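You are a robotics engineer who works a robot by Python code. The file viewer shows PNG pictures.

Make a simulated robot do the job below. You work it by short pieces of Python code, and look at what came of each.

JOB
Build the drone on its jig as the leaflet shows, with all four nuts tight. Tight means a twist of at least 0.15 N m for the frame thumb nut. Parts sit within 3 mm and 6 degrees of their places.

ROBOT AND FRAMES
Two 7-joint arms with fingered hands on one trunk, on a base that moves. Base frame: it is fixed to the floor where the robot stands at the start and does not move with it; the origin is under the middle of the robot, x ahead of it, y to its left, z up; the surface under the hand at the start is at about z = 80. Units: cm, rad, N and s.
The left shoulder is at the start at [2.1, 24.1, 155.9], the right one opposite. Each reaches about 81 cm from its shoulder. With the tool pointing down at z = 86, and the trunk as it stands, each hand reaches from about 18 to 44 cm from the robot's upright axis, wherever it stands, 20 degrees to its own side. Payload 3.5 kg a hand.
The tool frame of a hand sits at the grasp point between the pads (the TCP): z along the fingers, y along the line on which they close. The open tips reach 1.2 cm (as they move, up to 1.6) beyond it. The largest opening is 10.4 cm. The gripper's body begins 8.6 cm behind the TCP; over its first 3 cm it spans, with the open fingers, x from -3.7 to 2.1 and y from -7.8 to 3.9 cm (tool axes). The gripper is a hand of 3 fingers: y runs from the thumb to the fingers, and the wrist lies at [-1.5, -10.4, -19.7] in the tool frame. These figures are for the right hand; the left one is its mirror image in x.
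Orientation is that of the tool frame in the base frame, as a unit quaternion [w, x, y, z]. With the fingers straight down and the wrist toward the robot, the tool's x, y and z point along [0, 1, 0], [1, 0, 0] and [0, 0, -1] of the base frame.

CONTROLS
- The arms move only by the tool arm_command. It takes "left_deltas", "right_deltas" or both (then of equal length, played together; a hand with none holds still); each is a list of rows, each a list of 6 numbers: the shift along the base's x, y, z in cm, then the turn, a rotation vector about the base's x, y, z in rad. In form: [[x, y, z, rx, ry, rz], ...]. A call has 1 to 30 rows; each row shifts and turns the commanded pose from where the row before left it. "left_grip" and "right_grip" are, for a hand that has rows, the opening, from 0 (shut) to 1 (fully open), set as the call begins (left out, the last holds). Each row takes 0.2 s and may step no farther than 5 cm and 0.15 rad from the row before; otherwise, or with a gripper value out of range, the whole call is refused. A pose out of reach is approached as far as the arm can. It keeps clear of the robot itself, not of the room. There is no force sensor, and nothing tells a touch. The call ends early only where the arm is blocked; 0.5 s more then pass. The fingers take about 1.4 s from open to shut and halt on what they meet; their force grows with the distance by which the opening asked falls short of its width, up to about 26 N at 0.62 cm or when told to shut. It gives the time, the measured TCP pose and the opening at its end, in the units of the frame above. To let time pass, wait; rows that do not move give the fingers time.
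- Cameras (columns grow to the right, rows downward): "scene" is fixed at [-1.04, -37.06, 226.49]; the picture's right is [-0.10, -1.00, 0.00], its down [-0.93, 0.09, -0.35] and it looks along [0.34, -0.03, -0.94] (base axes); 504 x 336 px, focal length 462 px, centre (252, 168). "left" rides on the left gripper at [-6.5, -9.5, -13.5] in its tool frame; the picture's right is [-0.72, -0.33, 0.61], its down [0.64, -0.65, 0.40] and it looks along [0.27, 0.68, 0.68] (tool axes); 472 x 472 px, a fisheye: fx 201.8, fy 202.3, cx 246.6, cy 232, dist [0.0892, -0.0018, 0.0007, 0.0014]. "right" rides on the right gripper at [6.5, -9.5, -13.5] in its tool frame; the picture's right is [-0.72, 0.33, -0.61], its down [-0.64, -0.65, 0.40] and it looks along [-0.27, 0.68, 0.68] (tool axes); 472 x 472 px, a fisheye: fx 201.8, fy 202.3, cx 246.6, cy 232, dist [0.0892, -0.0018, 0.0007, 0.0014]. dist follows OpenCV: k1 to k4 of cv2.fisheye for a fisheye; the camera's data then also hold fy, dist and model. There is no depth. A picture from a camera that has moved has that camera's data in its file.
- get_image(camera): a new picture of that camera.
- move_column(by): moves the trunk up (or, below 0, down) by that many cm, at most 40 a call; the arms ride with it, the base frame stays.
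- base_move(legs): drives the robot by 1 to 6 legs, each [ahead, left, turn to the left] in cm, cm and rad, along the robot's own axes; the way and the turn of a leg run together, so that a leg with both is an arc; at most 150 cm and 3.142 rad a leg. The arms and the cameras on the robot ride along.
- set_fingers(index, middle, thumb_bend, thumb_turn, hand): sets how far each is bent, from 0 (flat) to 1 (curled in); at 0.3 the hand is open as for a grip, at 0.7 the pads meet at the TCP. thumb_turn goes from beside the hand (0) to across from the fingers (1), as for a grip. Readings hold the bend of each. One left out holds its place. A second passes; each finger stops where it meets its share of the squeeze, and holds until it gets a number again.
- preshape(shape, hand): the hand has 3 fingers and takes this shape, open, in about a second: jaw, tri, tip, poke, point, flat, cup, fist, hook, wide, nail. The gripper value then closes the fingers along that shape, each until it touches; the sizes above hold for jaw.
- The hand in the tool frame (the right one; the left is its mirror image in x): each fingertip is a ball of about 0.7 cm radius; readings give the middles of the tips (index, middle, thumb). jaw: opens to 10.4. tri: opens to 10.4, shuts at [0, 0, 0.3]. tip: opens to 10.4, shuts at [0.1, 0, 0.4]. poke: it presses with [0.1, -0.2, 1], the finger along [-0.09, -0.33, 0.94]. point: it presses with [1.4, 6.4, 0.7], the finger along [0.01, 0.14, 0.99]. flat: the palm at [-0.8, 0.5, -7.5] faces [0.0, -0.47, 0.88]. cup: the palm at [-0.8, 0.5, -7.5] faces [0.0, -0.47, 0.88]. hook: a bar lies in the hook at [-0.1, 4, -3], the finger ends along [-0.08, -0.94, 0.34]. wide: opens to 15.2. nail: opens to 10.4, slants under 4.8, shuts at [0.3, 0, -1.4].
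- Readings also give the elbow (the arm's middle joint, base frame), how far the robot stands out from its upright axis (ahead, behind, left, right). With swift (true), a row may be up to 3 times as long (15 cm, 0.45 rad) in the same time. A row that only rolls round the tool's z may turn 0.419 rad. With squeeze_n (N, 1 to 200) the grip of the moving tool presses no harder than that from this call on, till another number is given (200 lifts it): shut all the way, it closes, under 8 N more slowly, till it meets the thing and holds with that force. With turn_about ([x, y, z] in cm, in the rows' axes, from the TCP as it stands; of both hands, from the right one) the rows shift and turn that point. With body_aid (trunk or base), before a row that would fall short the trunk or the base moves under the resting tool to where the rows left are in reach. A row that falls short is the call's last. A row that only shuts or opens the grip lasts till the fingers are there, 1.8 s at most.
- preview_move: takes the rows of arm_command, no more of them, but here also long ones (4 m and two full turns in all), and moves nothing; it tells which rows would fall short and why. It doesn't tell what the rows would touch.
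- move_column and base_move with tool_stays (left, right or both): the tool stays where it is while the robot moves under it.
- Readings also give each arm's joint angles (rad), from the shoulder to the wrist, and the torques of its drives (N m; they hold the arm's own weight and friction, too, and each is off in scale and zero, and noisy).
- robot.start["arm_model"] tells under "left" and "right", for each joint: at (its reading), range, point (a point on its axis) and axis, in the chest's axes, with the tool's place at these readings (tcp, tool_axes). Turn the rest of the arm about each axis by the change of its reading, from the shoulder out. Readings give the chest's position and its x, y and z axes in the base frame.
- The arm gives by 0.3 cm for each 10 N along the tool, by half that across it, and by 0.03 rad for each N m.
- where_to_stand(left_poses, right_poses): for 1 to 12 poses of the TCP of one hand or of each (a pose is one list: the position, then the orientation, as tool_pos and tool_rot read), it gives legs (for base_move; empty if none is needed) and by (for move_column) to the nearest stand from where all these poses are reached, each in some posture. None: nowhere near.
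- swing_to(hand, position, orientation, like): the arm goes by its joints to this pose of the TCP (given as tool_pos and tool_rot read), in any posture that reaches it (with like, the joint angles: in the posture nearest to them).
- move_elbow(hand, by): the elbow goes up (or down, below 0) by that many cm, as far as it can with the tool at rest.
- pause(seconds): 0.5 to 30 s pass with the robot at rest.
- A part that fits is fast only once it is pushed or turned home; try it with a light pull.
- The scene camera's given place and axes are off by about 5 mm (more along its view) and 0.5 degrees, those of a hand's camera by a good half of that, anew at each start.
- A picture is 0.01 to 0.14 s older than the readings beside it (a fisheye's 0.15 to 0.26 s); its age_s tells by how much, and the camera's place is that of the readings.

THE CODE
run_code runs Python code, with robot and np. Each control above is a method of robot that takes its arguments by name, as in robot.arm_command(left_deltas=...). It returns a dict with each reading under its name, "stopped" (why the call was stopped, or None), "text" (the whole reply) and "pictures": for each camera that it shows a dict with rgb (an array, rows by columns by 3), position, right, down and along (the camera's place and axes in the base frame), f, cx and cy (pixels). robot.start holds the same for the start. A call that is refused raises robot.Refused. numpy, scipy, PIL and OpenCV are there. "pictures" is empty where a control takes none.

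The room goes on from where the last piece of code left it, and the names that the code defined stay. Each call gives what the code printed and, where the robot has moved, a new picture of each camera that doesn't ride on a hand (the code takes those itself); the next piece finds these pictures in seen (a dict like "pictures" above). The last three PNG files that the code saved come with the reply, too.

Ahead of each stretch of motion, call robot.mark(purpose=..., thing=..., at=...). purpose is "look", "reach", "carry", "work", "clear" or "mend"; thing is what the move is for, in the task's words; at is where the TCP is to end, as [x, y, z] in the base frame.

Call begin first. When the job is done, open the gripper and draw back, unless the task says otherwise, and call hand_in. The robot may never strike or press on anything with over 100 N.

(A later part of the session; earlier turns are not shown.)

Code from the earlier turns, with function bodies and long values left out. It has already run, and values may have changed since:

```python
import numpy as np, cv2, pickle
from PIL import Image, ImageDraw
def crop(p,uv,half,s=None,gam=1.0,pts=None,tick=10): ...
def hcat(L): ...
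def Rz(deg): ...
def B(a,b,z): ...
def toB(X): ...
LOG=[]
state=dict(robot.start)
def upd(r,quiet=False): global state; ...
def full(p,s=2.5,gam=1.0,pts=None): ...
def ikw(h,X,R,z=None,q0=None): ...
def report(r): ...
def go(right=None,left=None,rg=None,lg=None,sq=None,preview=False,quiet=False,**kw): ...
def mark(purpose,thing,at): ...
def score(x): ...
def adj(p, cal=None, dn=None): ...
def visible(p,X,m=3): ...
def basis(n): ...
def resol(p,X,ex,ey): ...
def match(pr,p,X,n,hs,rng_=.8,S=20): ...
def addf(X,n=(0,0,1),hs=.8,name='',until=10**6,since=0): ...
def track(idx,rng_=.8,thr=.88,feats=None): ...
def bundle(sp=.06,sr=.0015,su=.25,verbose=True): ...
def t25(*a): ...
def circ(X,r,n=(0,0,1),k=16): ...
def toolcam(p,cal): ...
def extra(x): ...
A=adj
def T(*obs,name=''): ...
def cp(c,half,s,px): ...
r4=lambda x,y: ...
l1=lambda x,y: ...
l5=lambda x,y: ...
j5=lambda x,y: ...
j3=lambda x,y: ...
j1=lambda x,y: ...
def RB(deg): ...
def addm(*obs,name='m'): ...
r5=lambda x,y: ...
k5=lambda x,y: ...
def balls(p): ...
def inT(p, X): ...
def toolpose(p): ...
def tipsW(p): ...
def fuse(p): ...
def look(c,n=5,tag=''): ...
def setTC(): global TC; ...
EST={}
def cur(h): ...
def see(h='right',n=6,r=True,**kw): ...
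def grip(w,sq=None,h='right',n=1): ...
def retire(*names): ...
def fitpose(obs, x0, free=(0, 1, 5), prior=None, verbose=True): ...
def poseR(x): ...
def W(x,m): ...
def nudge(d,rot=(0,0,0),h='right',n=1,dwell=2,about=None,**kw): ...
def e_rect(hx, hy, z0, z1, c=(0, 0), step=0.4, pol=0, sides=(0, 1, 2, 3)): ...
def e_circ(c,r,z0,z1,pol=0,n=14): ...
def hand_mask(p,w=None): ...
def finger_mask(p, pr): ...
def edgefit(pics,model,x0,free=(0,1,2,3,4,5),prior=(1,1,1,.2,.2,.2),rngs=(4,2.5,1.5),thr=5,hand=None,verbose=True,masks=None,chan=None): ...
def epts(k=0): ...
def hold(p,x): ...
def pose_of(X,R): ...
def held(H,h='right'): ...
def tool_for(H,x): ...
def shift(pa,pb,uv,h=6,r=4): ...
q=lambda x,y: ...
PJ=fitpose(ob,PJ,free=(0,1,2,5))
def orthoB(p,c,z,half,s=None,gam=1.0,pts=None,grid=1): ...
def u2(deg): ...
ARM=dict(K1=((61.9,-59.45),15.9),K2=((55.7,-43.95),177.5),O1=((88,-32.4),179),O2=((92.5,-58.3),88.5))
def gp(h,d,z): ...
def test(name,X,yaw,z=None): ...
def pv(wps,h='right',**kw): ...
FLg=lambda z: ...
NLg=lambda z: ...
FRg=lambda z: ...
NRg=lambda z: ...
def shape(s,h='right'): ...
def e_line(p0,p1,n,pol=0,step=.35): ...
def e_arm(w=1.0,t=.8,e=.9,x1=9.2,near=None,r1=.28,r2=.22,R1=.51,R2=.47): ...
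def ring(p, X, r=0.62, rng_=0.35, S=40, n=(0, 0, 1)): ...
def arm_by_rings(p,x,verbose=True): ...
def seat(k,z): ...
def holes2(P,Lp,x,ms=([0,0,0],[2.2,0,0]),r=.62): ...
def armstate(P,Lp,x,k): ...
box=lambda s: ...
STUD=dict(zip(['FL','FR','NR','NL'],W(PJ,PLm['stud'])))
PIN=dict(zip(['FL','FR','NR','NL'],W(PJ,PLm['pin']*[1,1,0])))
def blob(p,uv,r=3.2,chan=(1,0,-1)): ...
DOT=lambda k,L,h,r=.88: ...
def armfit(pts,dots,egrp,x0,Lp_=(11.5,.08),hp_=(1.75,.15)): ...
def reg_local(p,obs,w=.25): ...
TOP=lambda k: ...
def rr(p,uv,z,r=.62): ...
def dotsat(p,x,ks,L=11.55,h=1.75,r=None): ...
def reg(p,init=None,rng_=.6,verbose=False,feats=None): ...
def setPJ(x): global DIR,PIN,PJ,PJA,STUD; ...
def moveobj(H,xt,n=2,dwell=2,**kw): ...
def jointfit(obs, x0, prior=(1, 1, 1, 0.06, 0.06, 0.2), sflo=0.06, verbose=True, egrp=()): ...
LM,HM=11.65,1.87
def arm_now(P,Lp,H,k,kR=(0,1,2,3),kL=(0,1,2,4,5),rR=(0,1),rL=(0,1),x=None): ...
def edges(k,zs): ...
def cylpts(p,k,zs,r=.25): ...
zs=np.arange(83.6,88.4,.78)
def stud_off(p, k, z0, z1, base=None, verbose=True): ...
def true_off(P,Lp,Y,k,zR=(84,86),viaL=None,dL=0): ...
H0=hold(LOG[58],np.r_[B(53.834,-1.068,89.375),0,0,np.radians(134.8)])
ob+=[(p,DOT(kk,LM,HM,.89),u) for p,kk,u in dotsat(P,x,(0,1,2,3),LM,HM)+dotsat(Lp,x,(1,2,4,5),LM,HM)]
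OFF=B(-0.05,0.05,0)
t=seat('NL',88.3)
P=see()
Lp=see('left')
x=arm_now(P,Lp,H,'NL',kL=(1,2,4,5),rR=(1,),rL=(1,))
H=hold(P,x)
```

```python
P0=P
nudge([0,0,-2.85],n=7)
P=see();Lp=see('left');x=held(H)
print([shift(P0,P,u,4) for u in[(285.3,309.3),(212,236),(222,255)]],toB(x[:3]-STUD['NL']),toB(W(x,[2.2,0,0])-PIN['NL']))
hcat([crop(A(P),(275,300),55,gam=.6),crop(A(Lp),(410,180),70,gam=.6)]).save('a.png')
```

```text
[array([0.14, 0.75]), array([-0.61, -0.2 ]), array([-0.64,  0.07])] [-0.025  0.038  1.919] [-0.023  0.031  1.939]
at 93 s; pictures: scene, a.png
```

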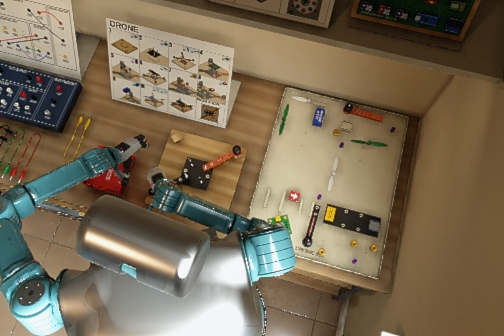

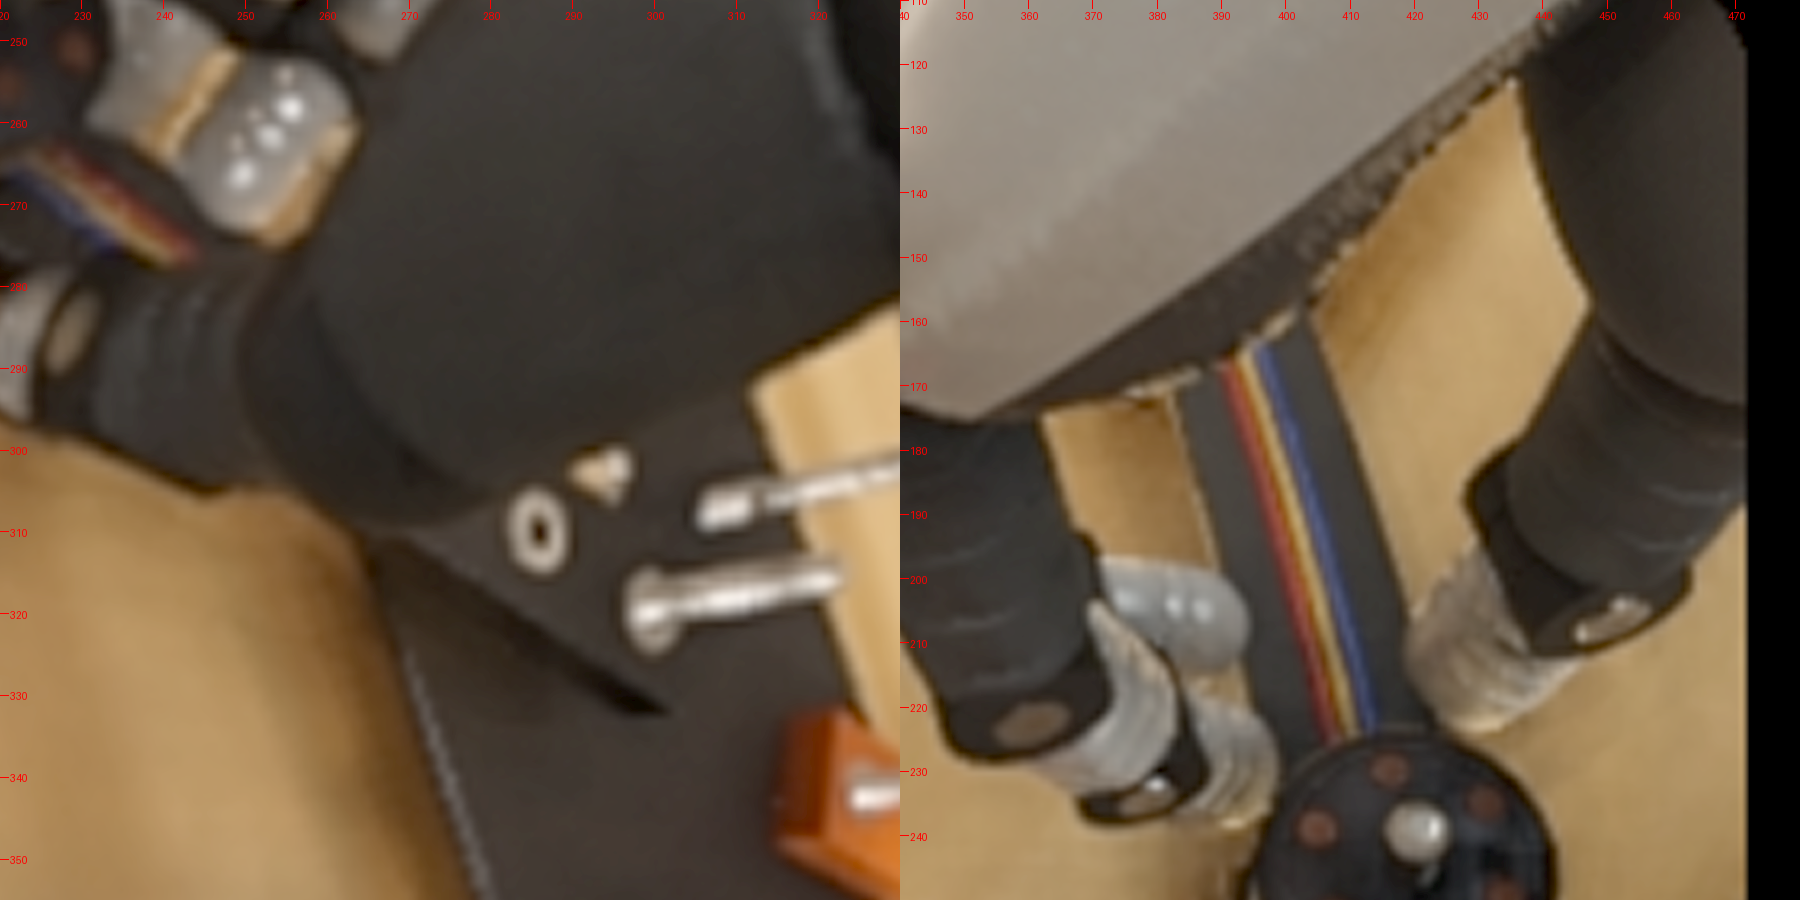

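```python
nudge(B(-0.03,-0.02,-1.2),n=3)
P=see();Lp=see('left');x=arm_now(P,Lp,H,'NL',kL=(1,2,3,4,5),rR=(1,),rL=())
hcat([crop(A(P),(275,300),55,gam=.6,pts=box(seat('NL',PJ[2]+.8))),crop(A(Lp),(410,210),60,gam=.6)]).save('a.png')
```

```text
B [53.716 -1.099 84.424] x-axis up 0.5 y-axis up -0.2 dir 133.9 float [-0.02  0.08 -0.02] res [ 0.   0.   0.1  0.  -0.1  0.1  0.  -0.  -0.1 -0.1  0.1 -0.1 -0.2 -0.1  0.2  0.2 -0.1 -0.1 -0.1 -0. ]
off stud [-0.114 -0.025  0.863] dir err -0.6 in tool [-8.774 -0.083  0.404]
at 94 s; pictures: scene, a.png
```

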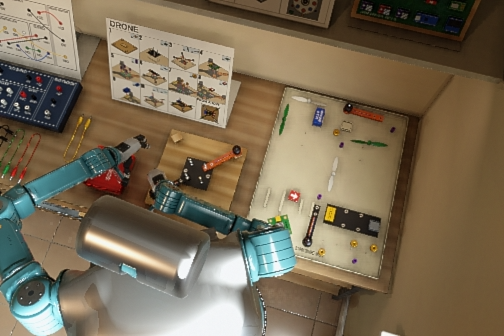

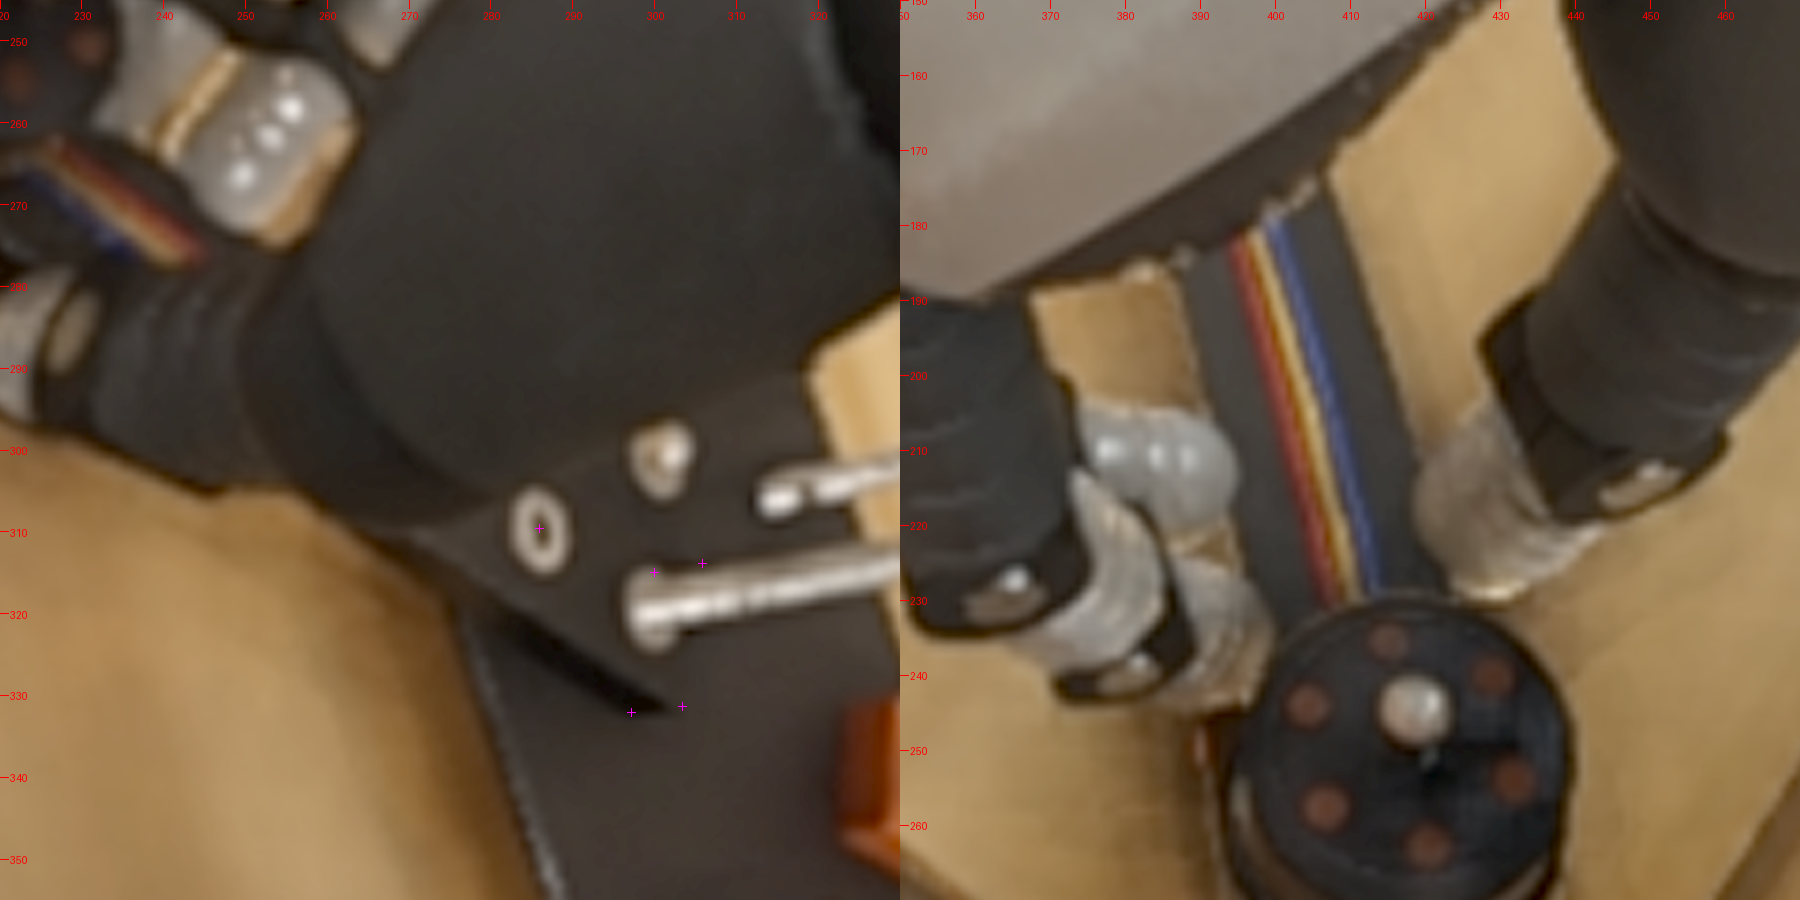

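```python
X,R=cur('right');mark('clear','black arm',X+[0,0,7])
grip(3.5)
go(right=[(X+[0,0,7.5],R)],v=2.5)
P=see();Lp=see('left');RNL,LNL=P,Lp
s=seat('NL',PJ[2]+.8);x=arm_now(P,Lp,H,'NL',kR=(),kL=(0,1,2,4,5),rR=(1,),rL=(1,),x=s)
retire('ak1')
GD=8.3;ARM['K2']=((55.75,-44.0),177.2)
g=gp(*ARM['K2'],85.5)
pv([(B(54,-25,92),RB(-30)),(g+[0,0,2],RB(-92)),(g,RB(-92.8)),(g-[0,0,3.9],RB(-92.8)),(g+[0,0,2],RB(-92)),(B(56,-38,91),RB(-60)),(B(60,-20,92),RB(20)),(FLg(91),RB(135)),(FLg(84.6),RB(135))])
hcat([crop(A(P),(245,325),75,gam=.6),crop(A(Lp),(390,170),80,gam=.6)]).save('a.png')
```

```text
width 3.35 [[0.92, 2.53, 0.47], [-0.88, 2.51, 0.43], [0.0, -2.56, 0.3]] [0.56, 0.56, 0.57, 1.0] t 95.7
right B [47.785  5.607 92.39 ] rot/down [-0.2 -1.  42.2] w 3.34 elbow [ 39.5 -27.7  99.3] q [0.393, 0.047, -0.911, 2.004, -0.147, -1.649, 0.661]
t 97.6 chest [ 17.  -13.4 127.7] [8.36, -19.46, 0.132]
B [53.709 -1.117 84.448] x-axis up 0.4 y-axis up -0.1 dir 133.9 float [ 0.   -0.01  0.  ] res [ 0.   0.  -0.   0.  -0.1  0.1 -0.1 -0.   0.1 -0.   0.  -0.1  0.   0.1]
off stud [-0.121 -0.043  0.887] dir err -0.6 in tool [-8.789 -0.27   8.025]
every row is in reach
at 98 s; pictures: scene, a.png
```

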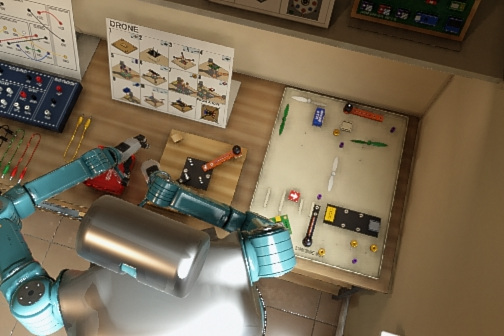

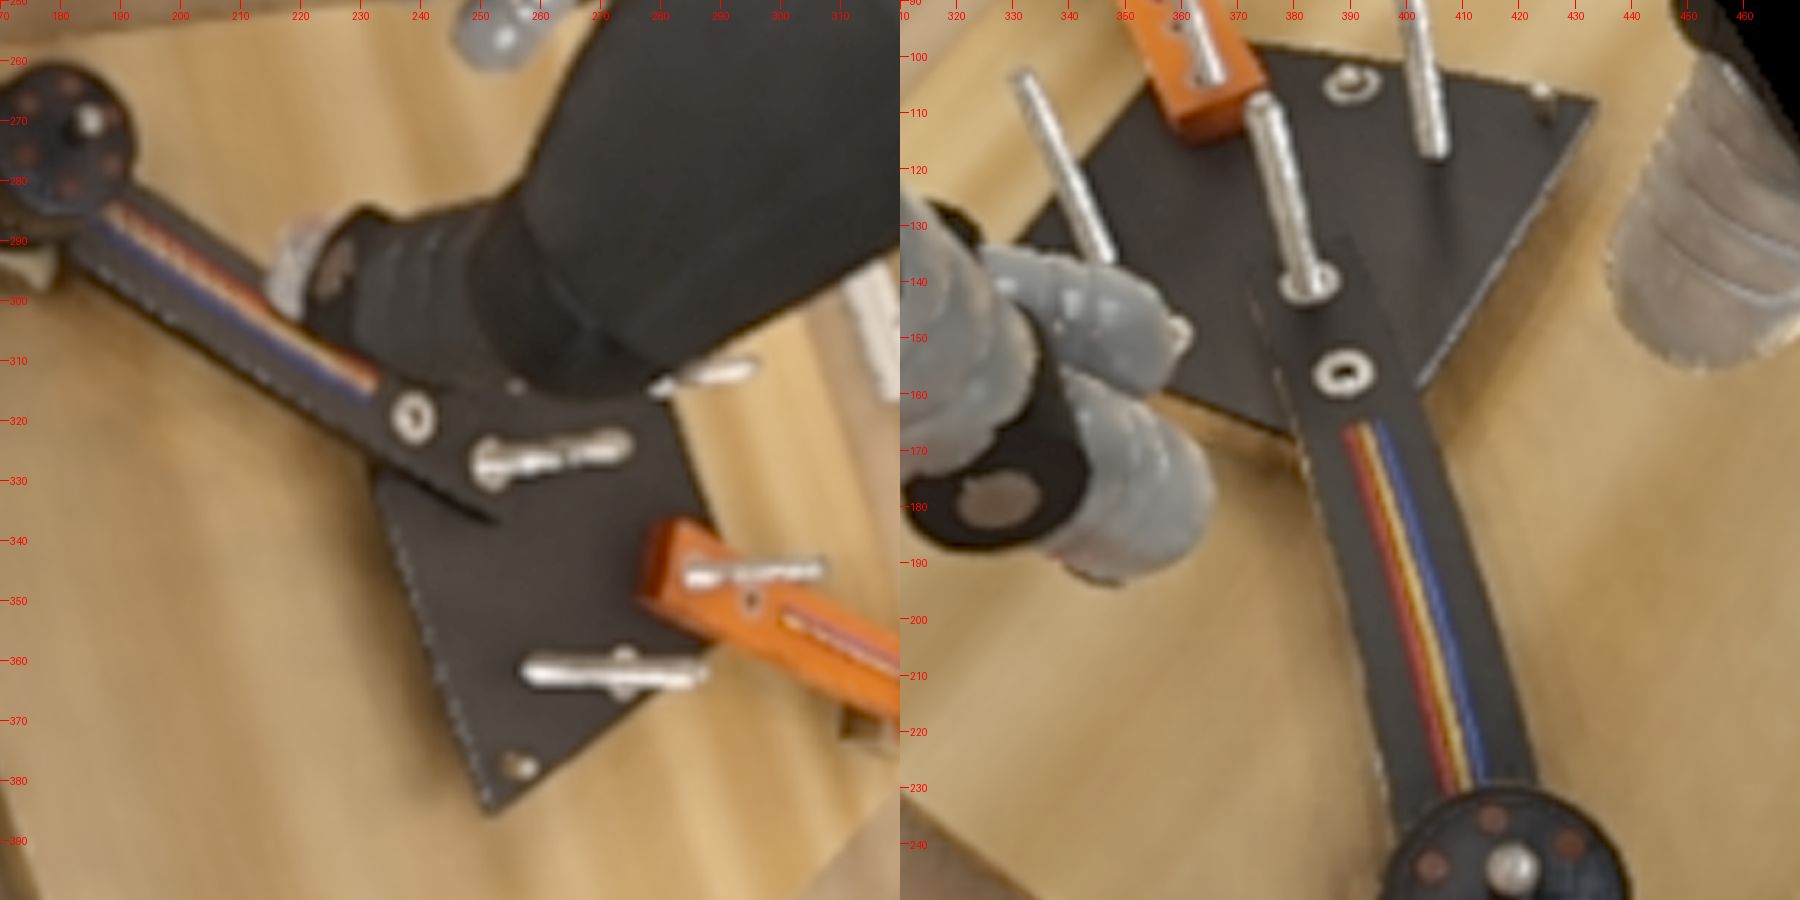

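```python
mark('reach','black arm',g-[0,0,3.9])
go(right=[(B(54,-25,92),RB(-30)),(g+[0,0,2],RB(-92)),(g,RB(-92.8))],w=.14,blend=5)
P=see();x=np.r_[B(55.75,-44,81.28),0,0,np.radians(177.2)];x=arm_by_rings(P,x)
x=edgefit([P],e_rect(5.2,.99,-.8,0,c=(4.3,0),sides=(1,3),step=.25,pol=1)+e_circ((0,0),.51,0,0,-1,16)+e_circ((2.2,0),.47,0,0,-1,16),x,free=(0,1,5),prior=(.1,.1,1,1,1,.03),rngs=(1.5,1.5),masks=[finger_mask(P,P)])
orthoB(P,(50,-43),81.28,9,gam=.7,pts=[W(x,[s,y,0]) for s in(-.9,4,8.3) for y in(-1,1)]).save('a.png');full(A(P),gam=.8,s=2).save('b.png')
```

```text
right B [ 47.42  -43.838  85.42 ] rot/down [ -0.1   0.1 -92.7] w 3.34 elbow [ 19.6 -39.6 100. ] q [-0.422, -0.033, 0.325, 2.356, -0.548, -1.977, 1.609]
t 102.2 chest [ 17.  -13.4 127.7] [8.36, -19.46, 0.132]
reg 72 10 med 0.13 [ 0.086 -0.031 -0.035] [-0.009 -0.018 -0.09 ]
B [ 55.769 -43.992  81.28 ] tilt [0. 0.] yaw 177.04 res [ 0.  0. -0. -0.]
B [ 55.773 -43.964  81.28 ] tilt [0. 0.] yaw 177.3 n [96] med 0.09
at 102 s; pictures: scene, a.png, b.png
```

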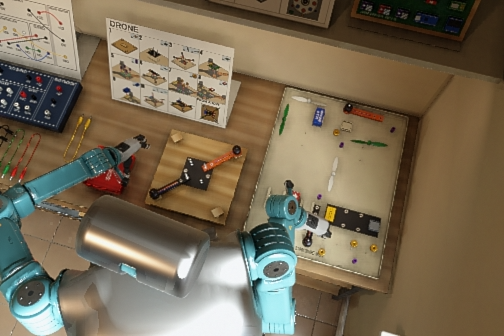

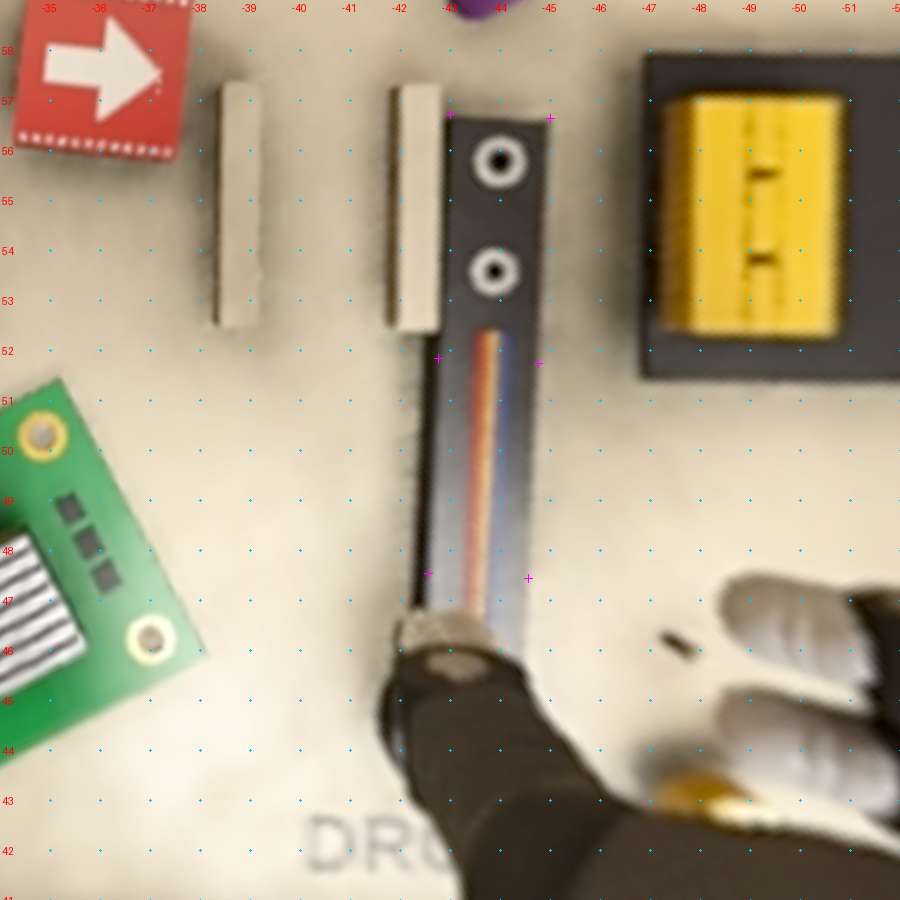

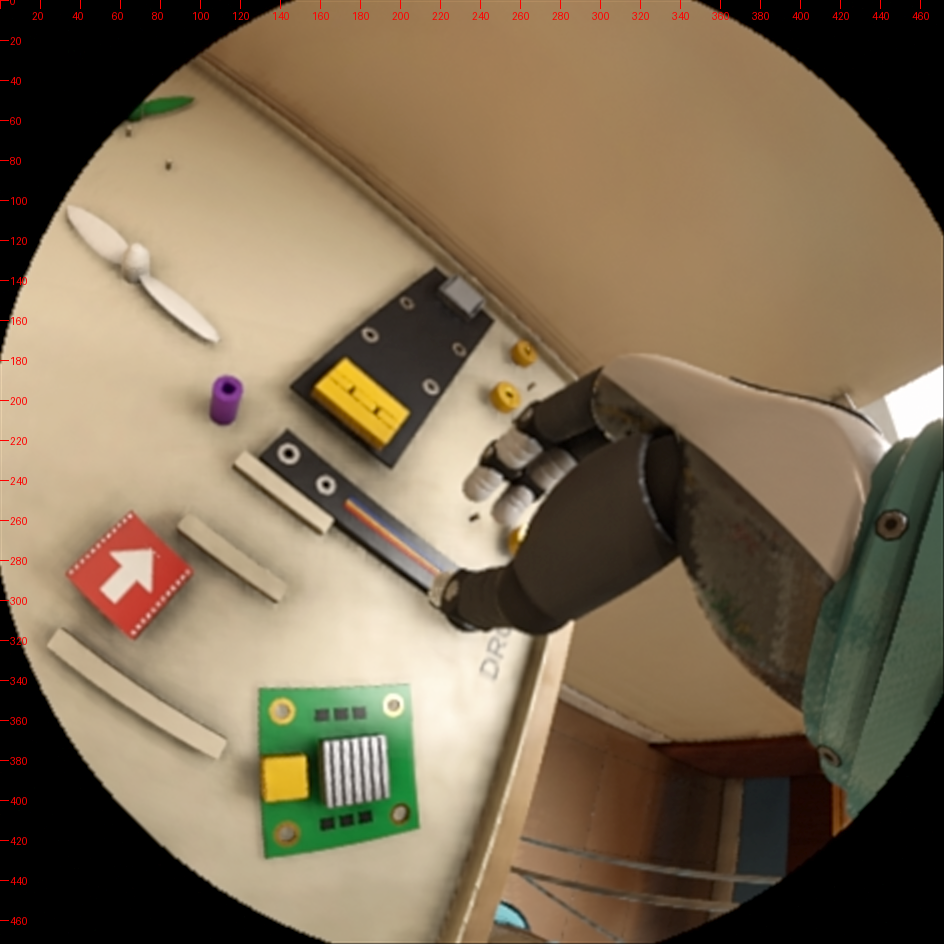

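```python
RK2=P;xk=x
g=W(x,[8.3,0.2,0]);g[2]=81.6;yaw=np.degrees(x[5])+90-360;print(toB(g))
go(right=[(g+[0,0,2.5],RB(yaw)),(g,RB(yaw))],v=1.5,blend=1,dwell=1)
grip(0,6,n=2)
F=see();print(toB(cur('right')[0]))
xf=arm_by_rings(F,xk);print(inT(F,xf[:3]))
crop(A(F),(205,250),65,gam=.7).save('a.png')
```

```text
[ 47.473 -43.772  81.6  ]
right B [ 47.4  -43.76  81.84] rot/down [ -0.2   0.1 -92.7] w 3.34 elbow [ 19.5 -40.3 100.3] q [-0.447, 0.0, 0.283, 2.234, -0.503, -1.888, 1.733]
t 103.5 chest [ 17.  -13.4 127.7] [8.36, -19.46, 0.132]
width 1.48 [[0.87, 1.39, 0.42], [-0.9, 1.34, 0.47], [0.02, -1.63, 0.24]] [0.64, 0.65, 0.63, 1.0] t 105.0
reg 73 8 med 0.12 [ 0.026 -0.052 -0.096] [ 0.001  0.019 -0.138]
[ 47.504 -43.71   81.7  ]
B [ 55.776 -44.013  81.28 ] tilt [0. 0.] yaw 176.9 res [-0. -0.  0.  0.]
[ 8.278 -0.102  0.4  ]
at 105 s; pictures: scene, a.png
```

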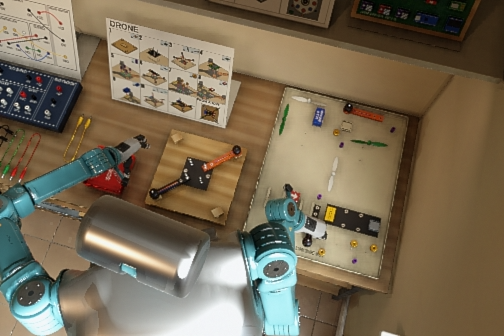

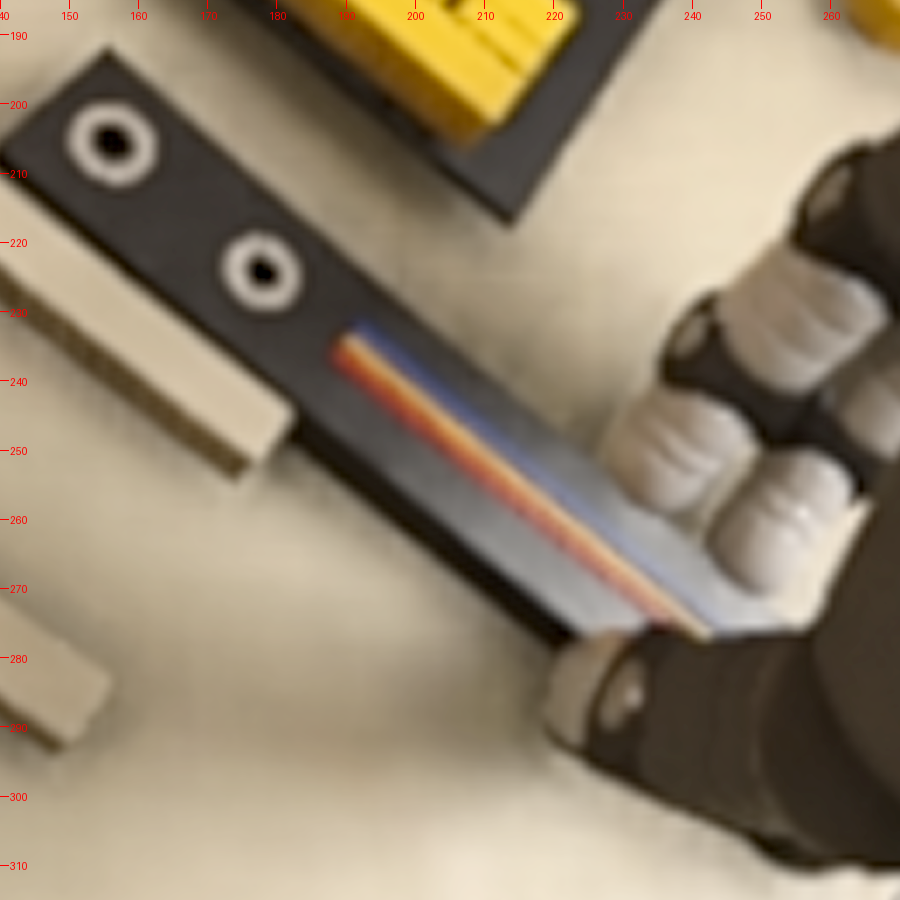

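```python
retire('ak');H=hold(F,xf)
mark('carry','black arm',FLg(84.7))
nudge([0,0,2.5],n=3)
P=see();print(state['right_width'],state['right_fingertips'],[shift(F,P,u,5) for u in[(156,206),(178,224),(191,234)]])
crop(A(P),(205,250),65,gam=.7).save('a.png')
```

```text
reg 74 7 med 0.17 [ 0.016 -0.02  -0.064] [ 0.025  0.016 -0.092]
1.05 [[0.77, 1.11, 0.38], [-0.83, 1.11, 0.26], [0.04, -1.26, 0.32]] [None, None, None]
at 106 s; pictures: scene, a.png
```

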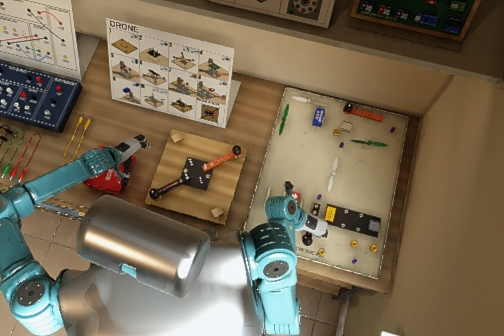

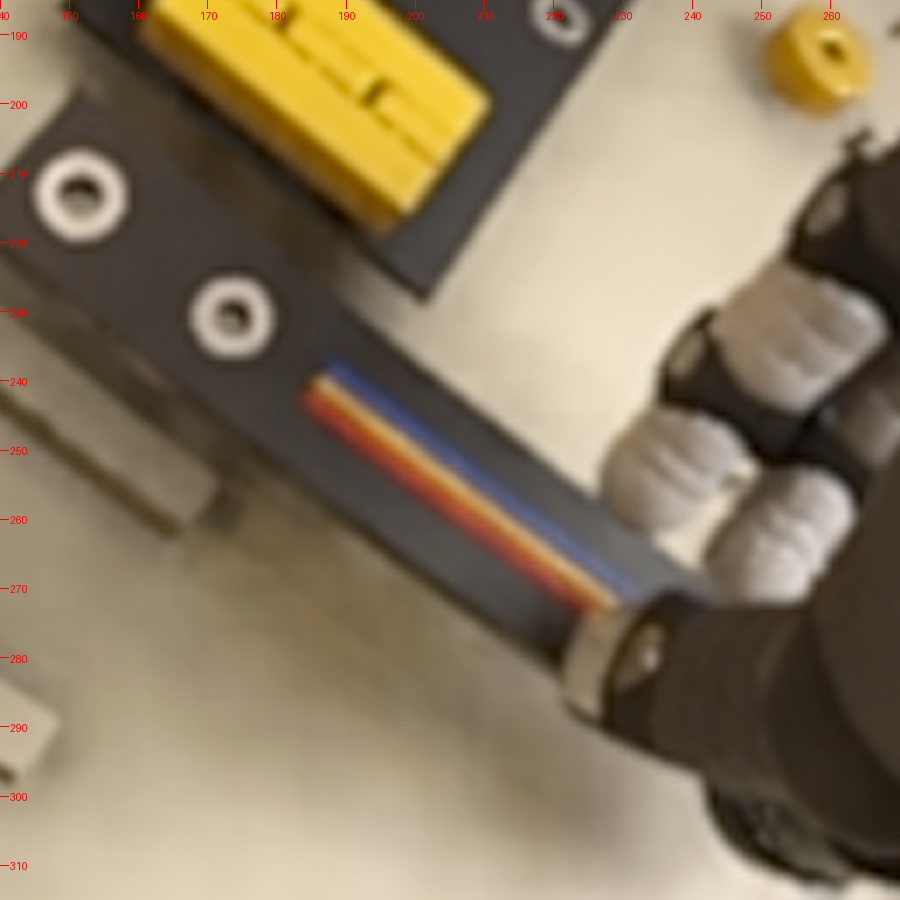

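```python
r=robot.get_image(camera='right');p=r['pictures']['right'];print(r['text'],p['age_s'])
Image.fromarray(p['rgb']).resize((944,944),Image.BICUBIC).save('a.png')
```

```text
taken 0.235
at 106 s; pictures: a.png
```

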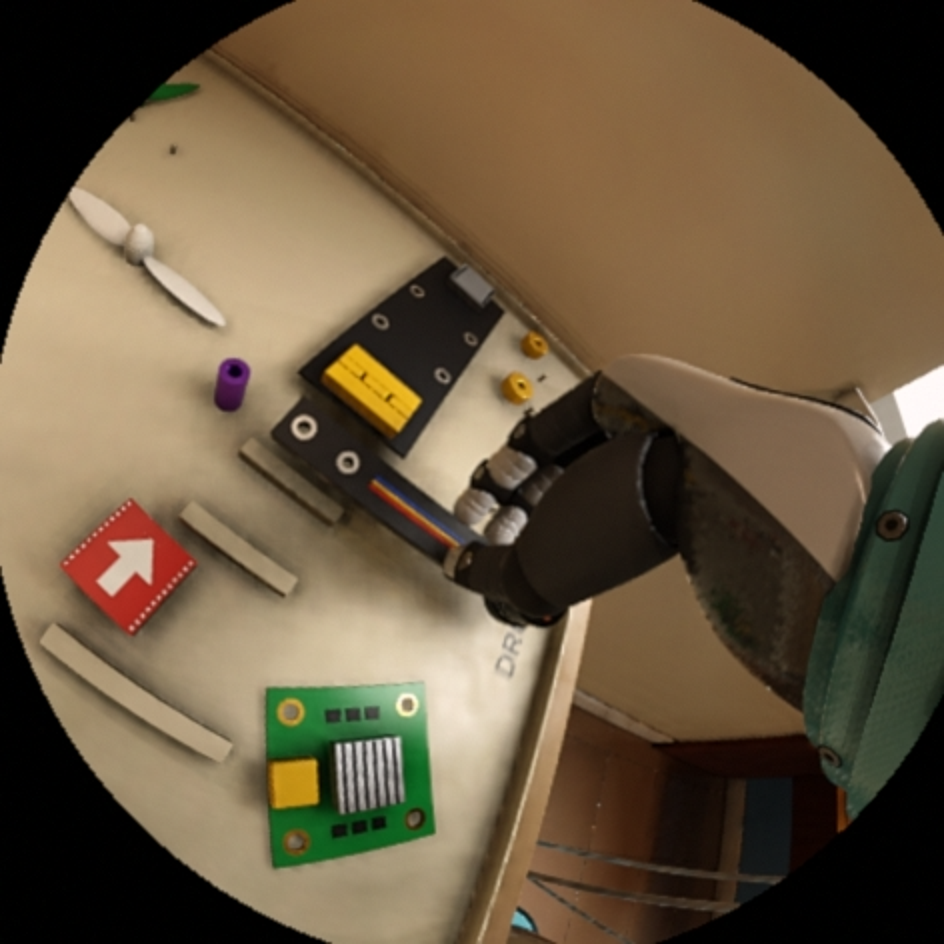

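```python
mark('mend','black arm',cur('right')[0]+B(0,-.45,-1.6))
nudge(B(0,-.45,-1.6),n=2,dwell=1)
grip(3.4,n=2)
P=see();print(toB(cur('right')[0]))
x=arm_by_rings(P,xk+np.r_[B(0,-.3,0),0,0,0]);print(ring.score)
orthoB(P,(50,-43),81.28,9,gam=.7,pts=[W(x,[s,y,0]) for s in(-.9,4,8.3) for y in(-1,1)]).save('a.png')
```

```text
width 3.36 [[0.95, 2.46, 0.37], [-0.88, 2.4, 0.38], [0.02, -2.35, 0.33]] [0.57, 0.57, 0.57, 1.0] t 108.6
reg 75 7 med 0.20 [ 0.053 -0.025 -0.007] [-0.034  0.014 -0.162]
[ 47.448 -44.124  82.595]
B [ 55.643 -44.105  81.28 ] tilt [0. 0.] yaw 177.47 res [ 0.  0. -0. -0.]
0.945016086101532
at 109 s; pictures: scene, a.png
```

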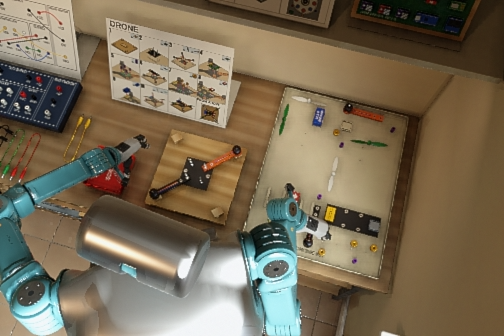

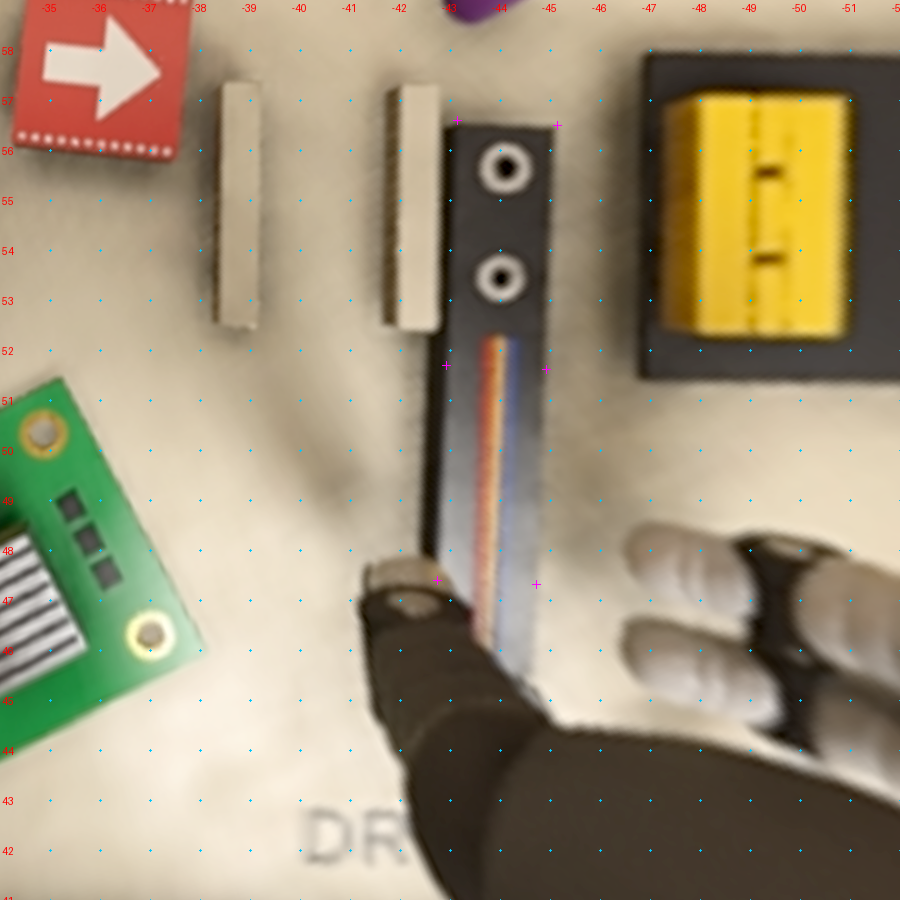

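```python
xk=x;g=W(x,[8.35,0.1,0]);g[2]=81.3;yaw=np.degrees(x[5])+90-360
go(right=[(g,RB(yaw))],v=.6,dwell=1)
grip(0,6,n=4)
F=see();print(toB(cur('right')[0]))
xf=arm_by_rings(F,xk);print(inT(F,xf[:3]))
crop(A(F),(205,250),65,gam=.7,pts=balls(F)).save('a.png')
```

```text
right B [ 47.328 -43.905  81.56 ] rot/down [  0.4  -0.3 -92.3] w 3.51 elbow [ 19.2 -40.5 100.1] q [-0.463, -0.003, 0.284, 2.236, -0.499, -1.864, 1.74]
t 110.6 chest [ 17.  -13.4 127.6] [8.36, -19.46, 0.132]
width 1.74 [[0.95, 1.47, 0.53], [-0.81, 1.52, 0.39], [0.02, -1.87, 0.32]] [0.64, 0.64, 0.61, 1.0] t 112.0
reg 76 5 med 0.16 [ 0.112 -0.045 -0.006] [ 0.004  0.007 -0.066]
[ 47.276 -43.977  81.552]
B [ 55.634 -44.157  81.28 ] tilt [0. 0.] yaw 177.88 res [ 0.  0. -0. -0.]
[ 8.355 -0.212  0.328]
at 112 s; pictures: scene, a.png
```

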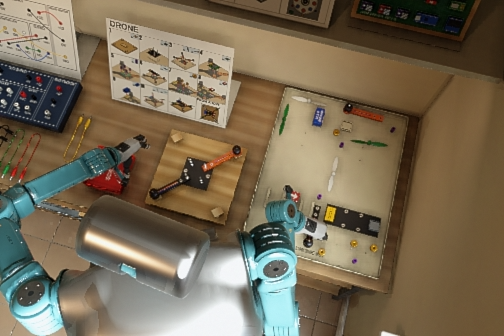

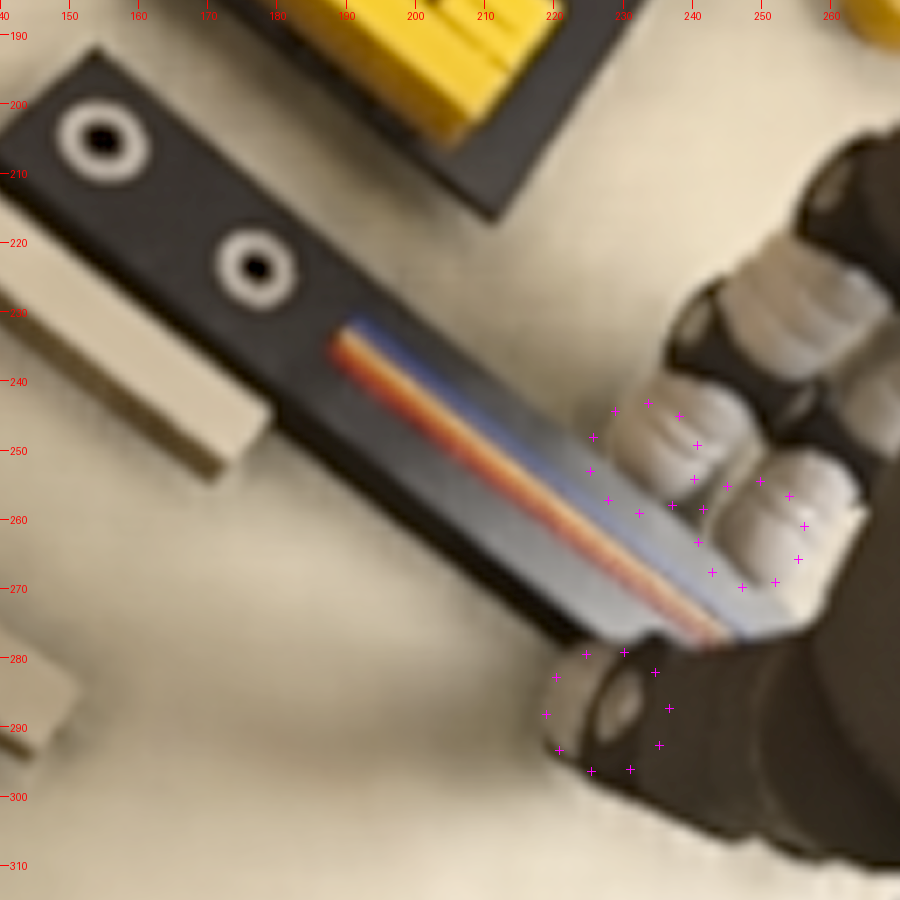

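```python
r=upd(robot.arm_command(right_deltas=[[0,0,.12,0,0,0],[0,0,.08,0,0,0],[0]*6,[0]*6,[0,0,.3,0,0,0],[0,0,.5,0,0,0],[0]*6,[0]*6]))
P=see();print(state['right_width'],state['right_fingertips'],toB(cur('right')[0]),[shift(F,P,u,5) for u in[(155,205),(177,224),(191,234)]])
crop(A(P),(205,250),65,gam=.7).save('a.png')
```

```text
reg 77 7 med 0.13 [ 0.059 -0.049  0.005] [-0.041  0.014 -0.103]
1.6 [[0.88, 1.43, 0.44], [-0.78, 1.43, 0.34], [0.02, -1.68, 0.3]] [ 47.301 -43.856  82.221] [array([ 1.52, -1.66]), array([ 1.11, -1.23]), array([ 0.81, -1.  ])]
at 114 s; pictures: scene, a.png
```

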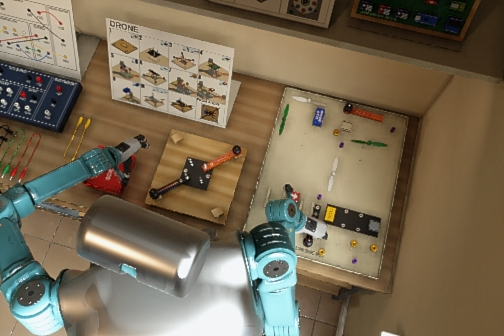

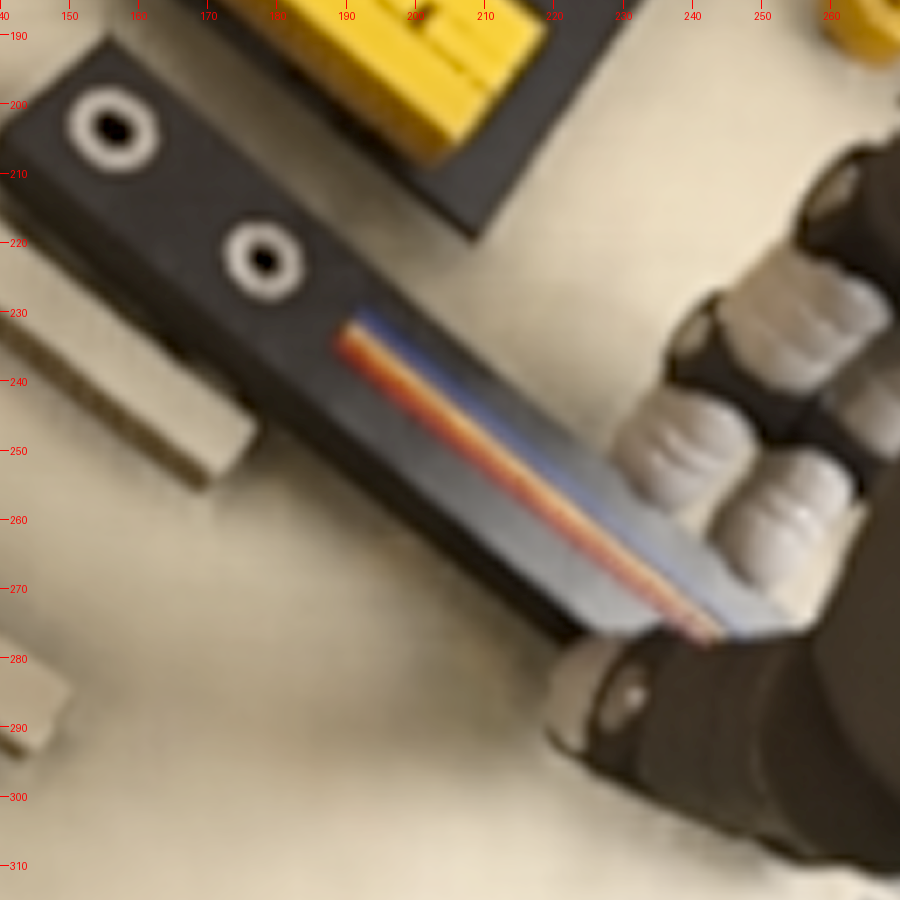

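```python
X,R=cur('right');x=held(hold(F,xf));x=arm_by_rings(P,x);H=hold(P,x);P0=P;print(H[0])
Xg,Rg=tool_for(H,seat('FL',89.7))
wp=[(X+[0,0,5],R),(B(55,-38,91),RB(-60)),(B(60,-20,91.5),RB(25)),(Xg+B(-.5,-3,1.5),Rz(-12)@Rg),(Xg,Rg)]
mark('carry','black arm',FLg(84.7))
go(right=wp,v=3.5,w=.145,blend=3)
P=see();Lp=see('left');print(state['right_width'],[shift(P0,P,u,4) for u in[(156,204),(178,223),(191,234)]])
x=held(H)
hcat([crop(A(P),(170,230),55,gam=.6,pts=cylpts(P,'FL',zs)),crop(A(Lp),(290,120),65,gam=.6,pts=[W(x,[0,0,0]),W(x,[2.2,0,0])]+cylpts(Lp,'FL',zs))]).save('a.png')
```

```text
B [ 55.653 -44.223  81.915] tilt [0.278 0.228] yaw 176.71 res [ 0.1  0.1 -0.1 -0.1]
[ 8.359 -0.008  0.328]
right B [64.329  4.727 90.2  ] rot/down [  0.7   0.4 135.3] w 1.51 elbow [ 53.9 -21.5 112.7] q [1.073, 0.08, -0.716, 0.703, 1.274, -1.515, -1.517]
t 121.1 chest [ 17.  -13.4 127.7] [8.36, -19.46, 0.132]
1.51 [array([-0.34,  1.07]), array([-0.46,  1.04]), array([-0.85,  0.8 ])]
at 121 s; pictures: scene, a.png
```

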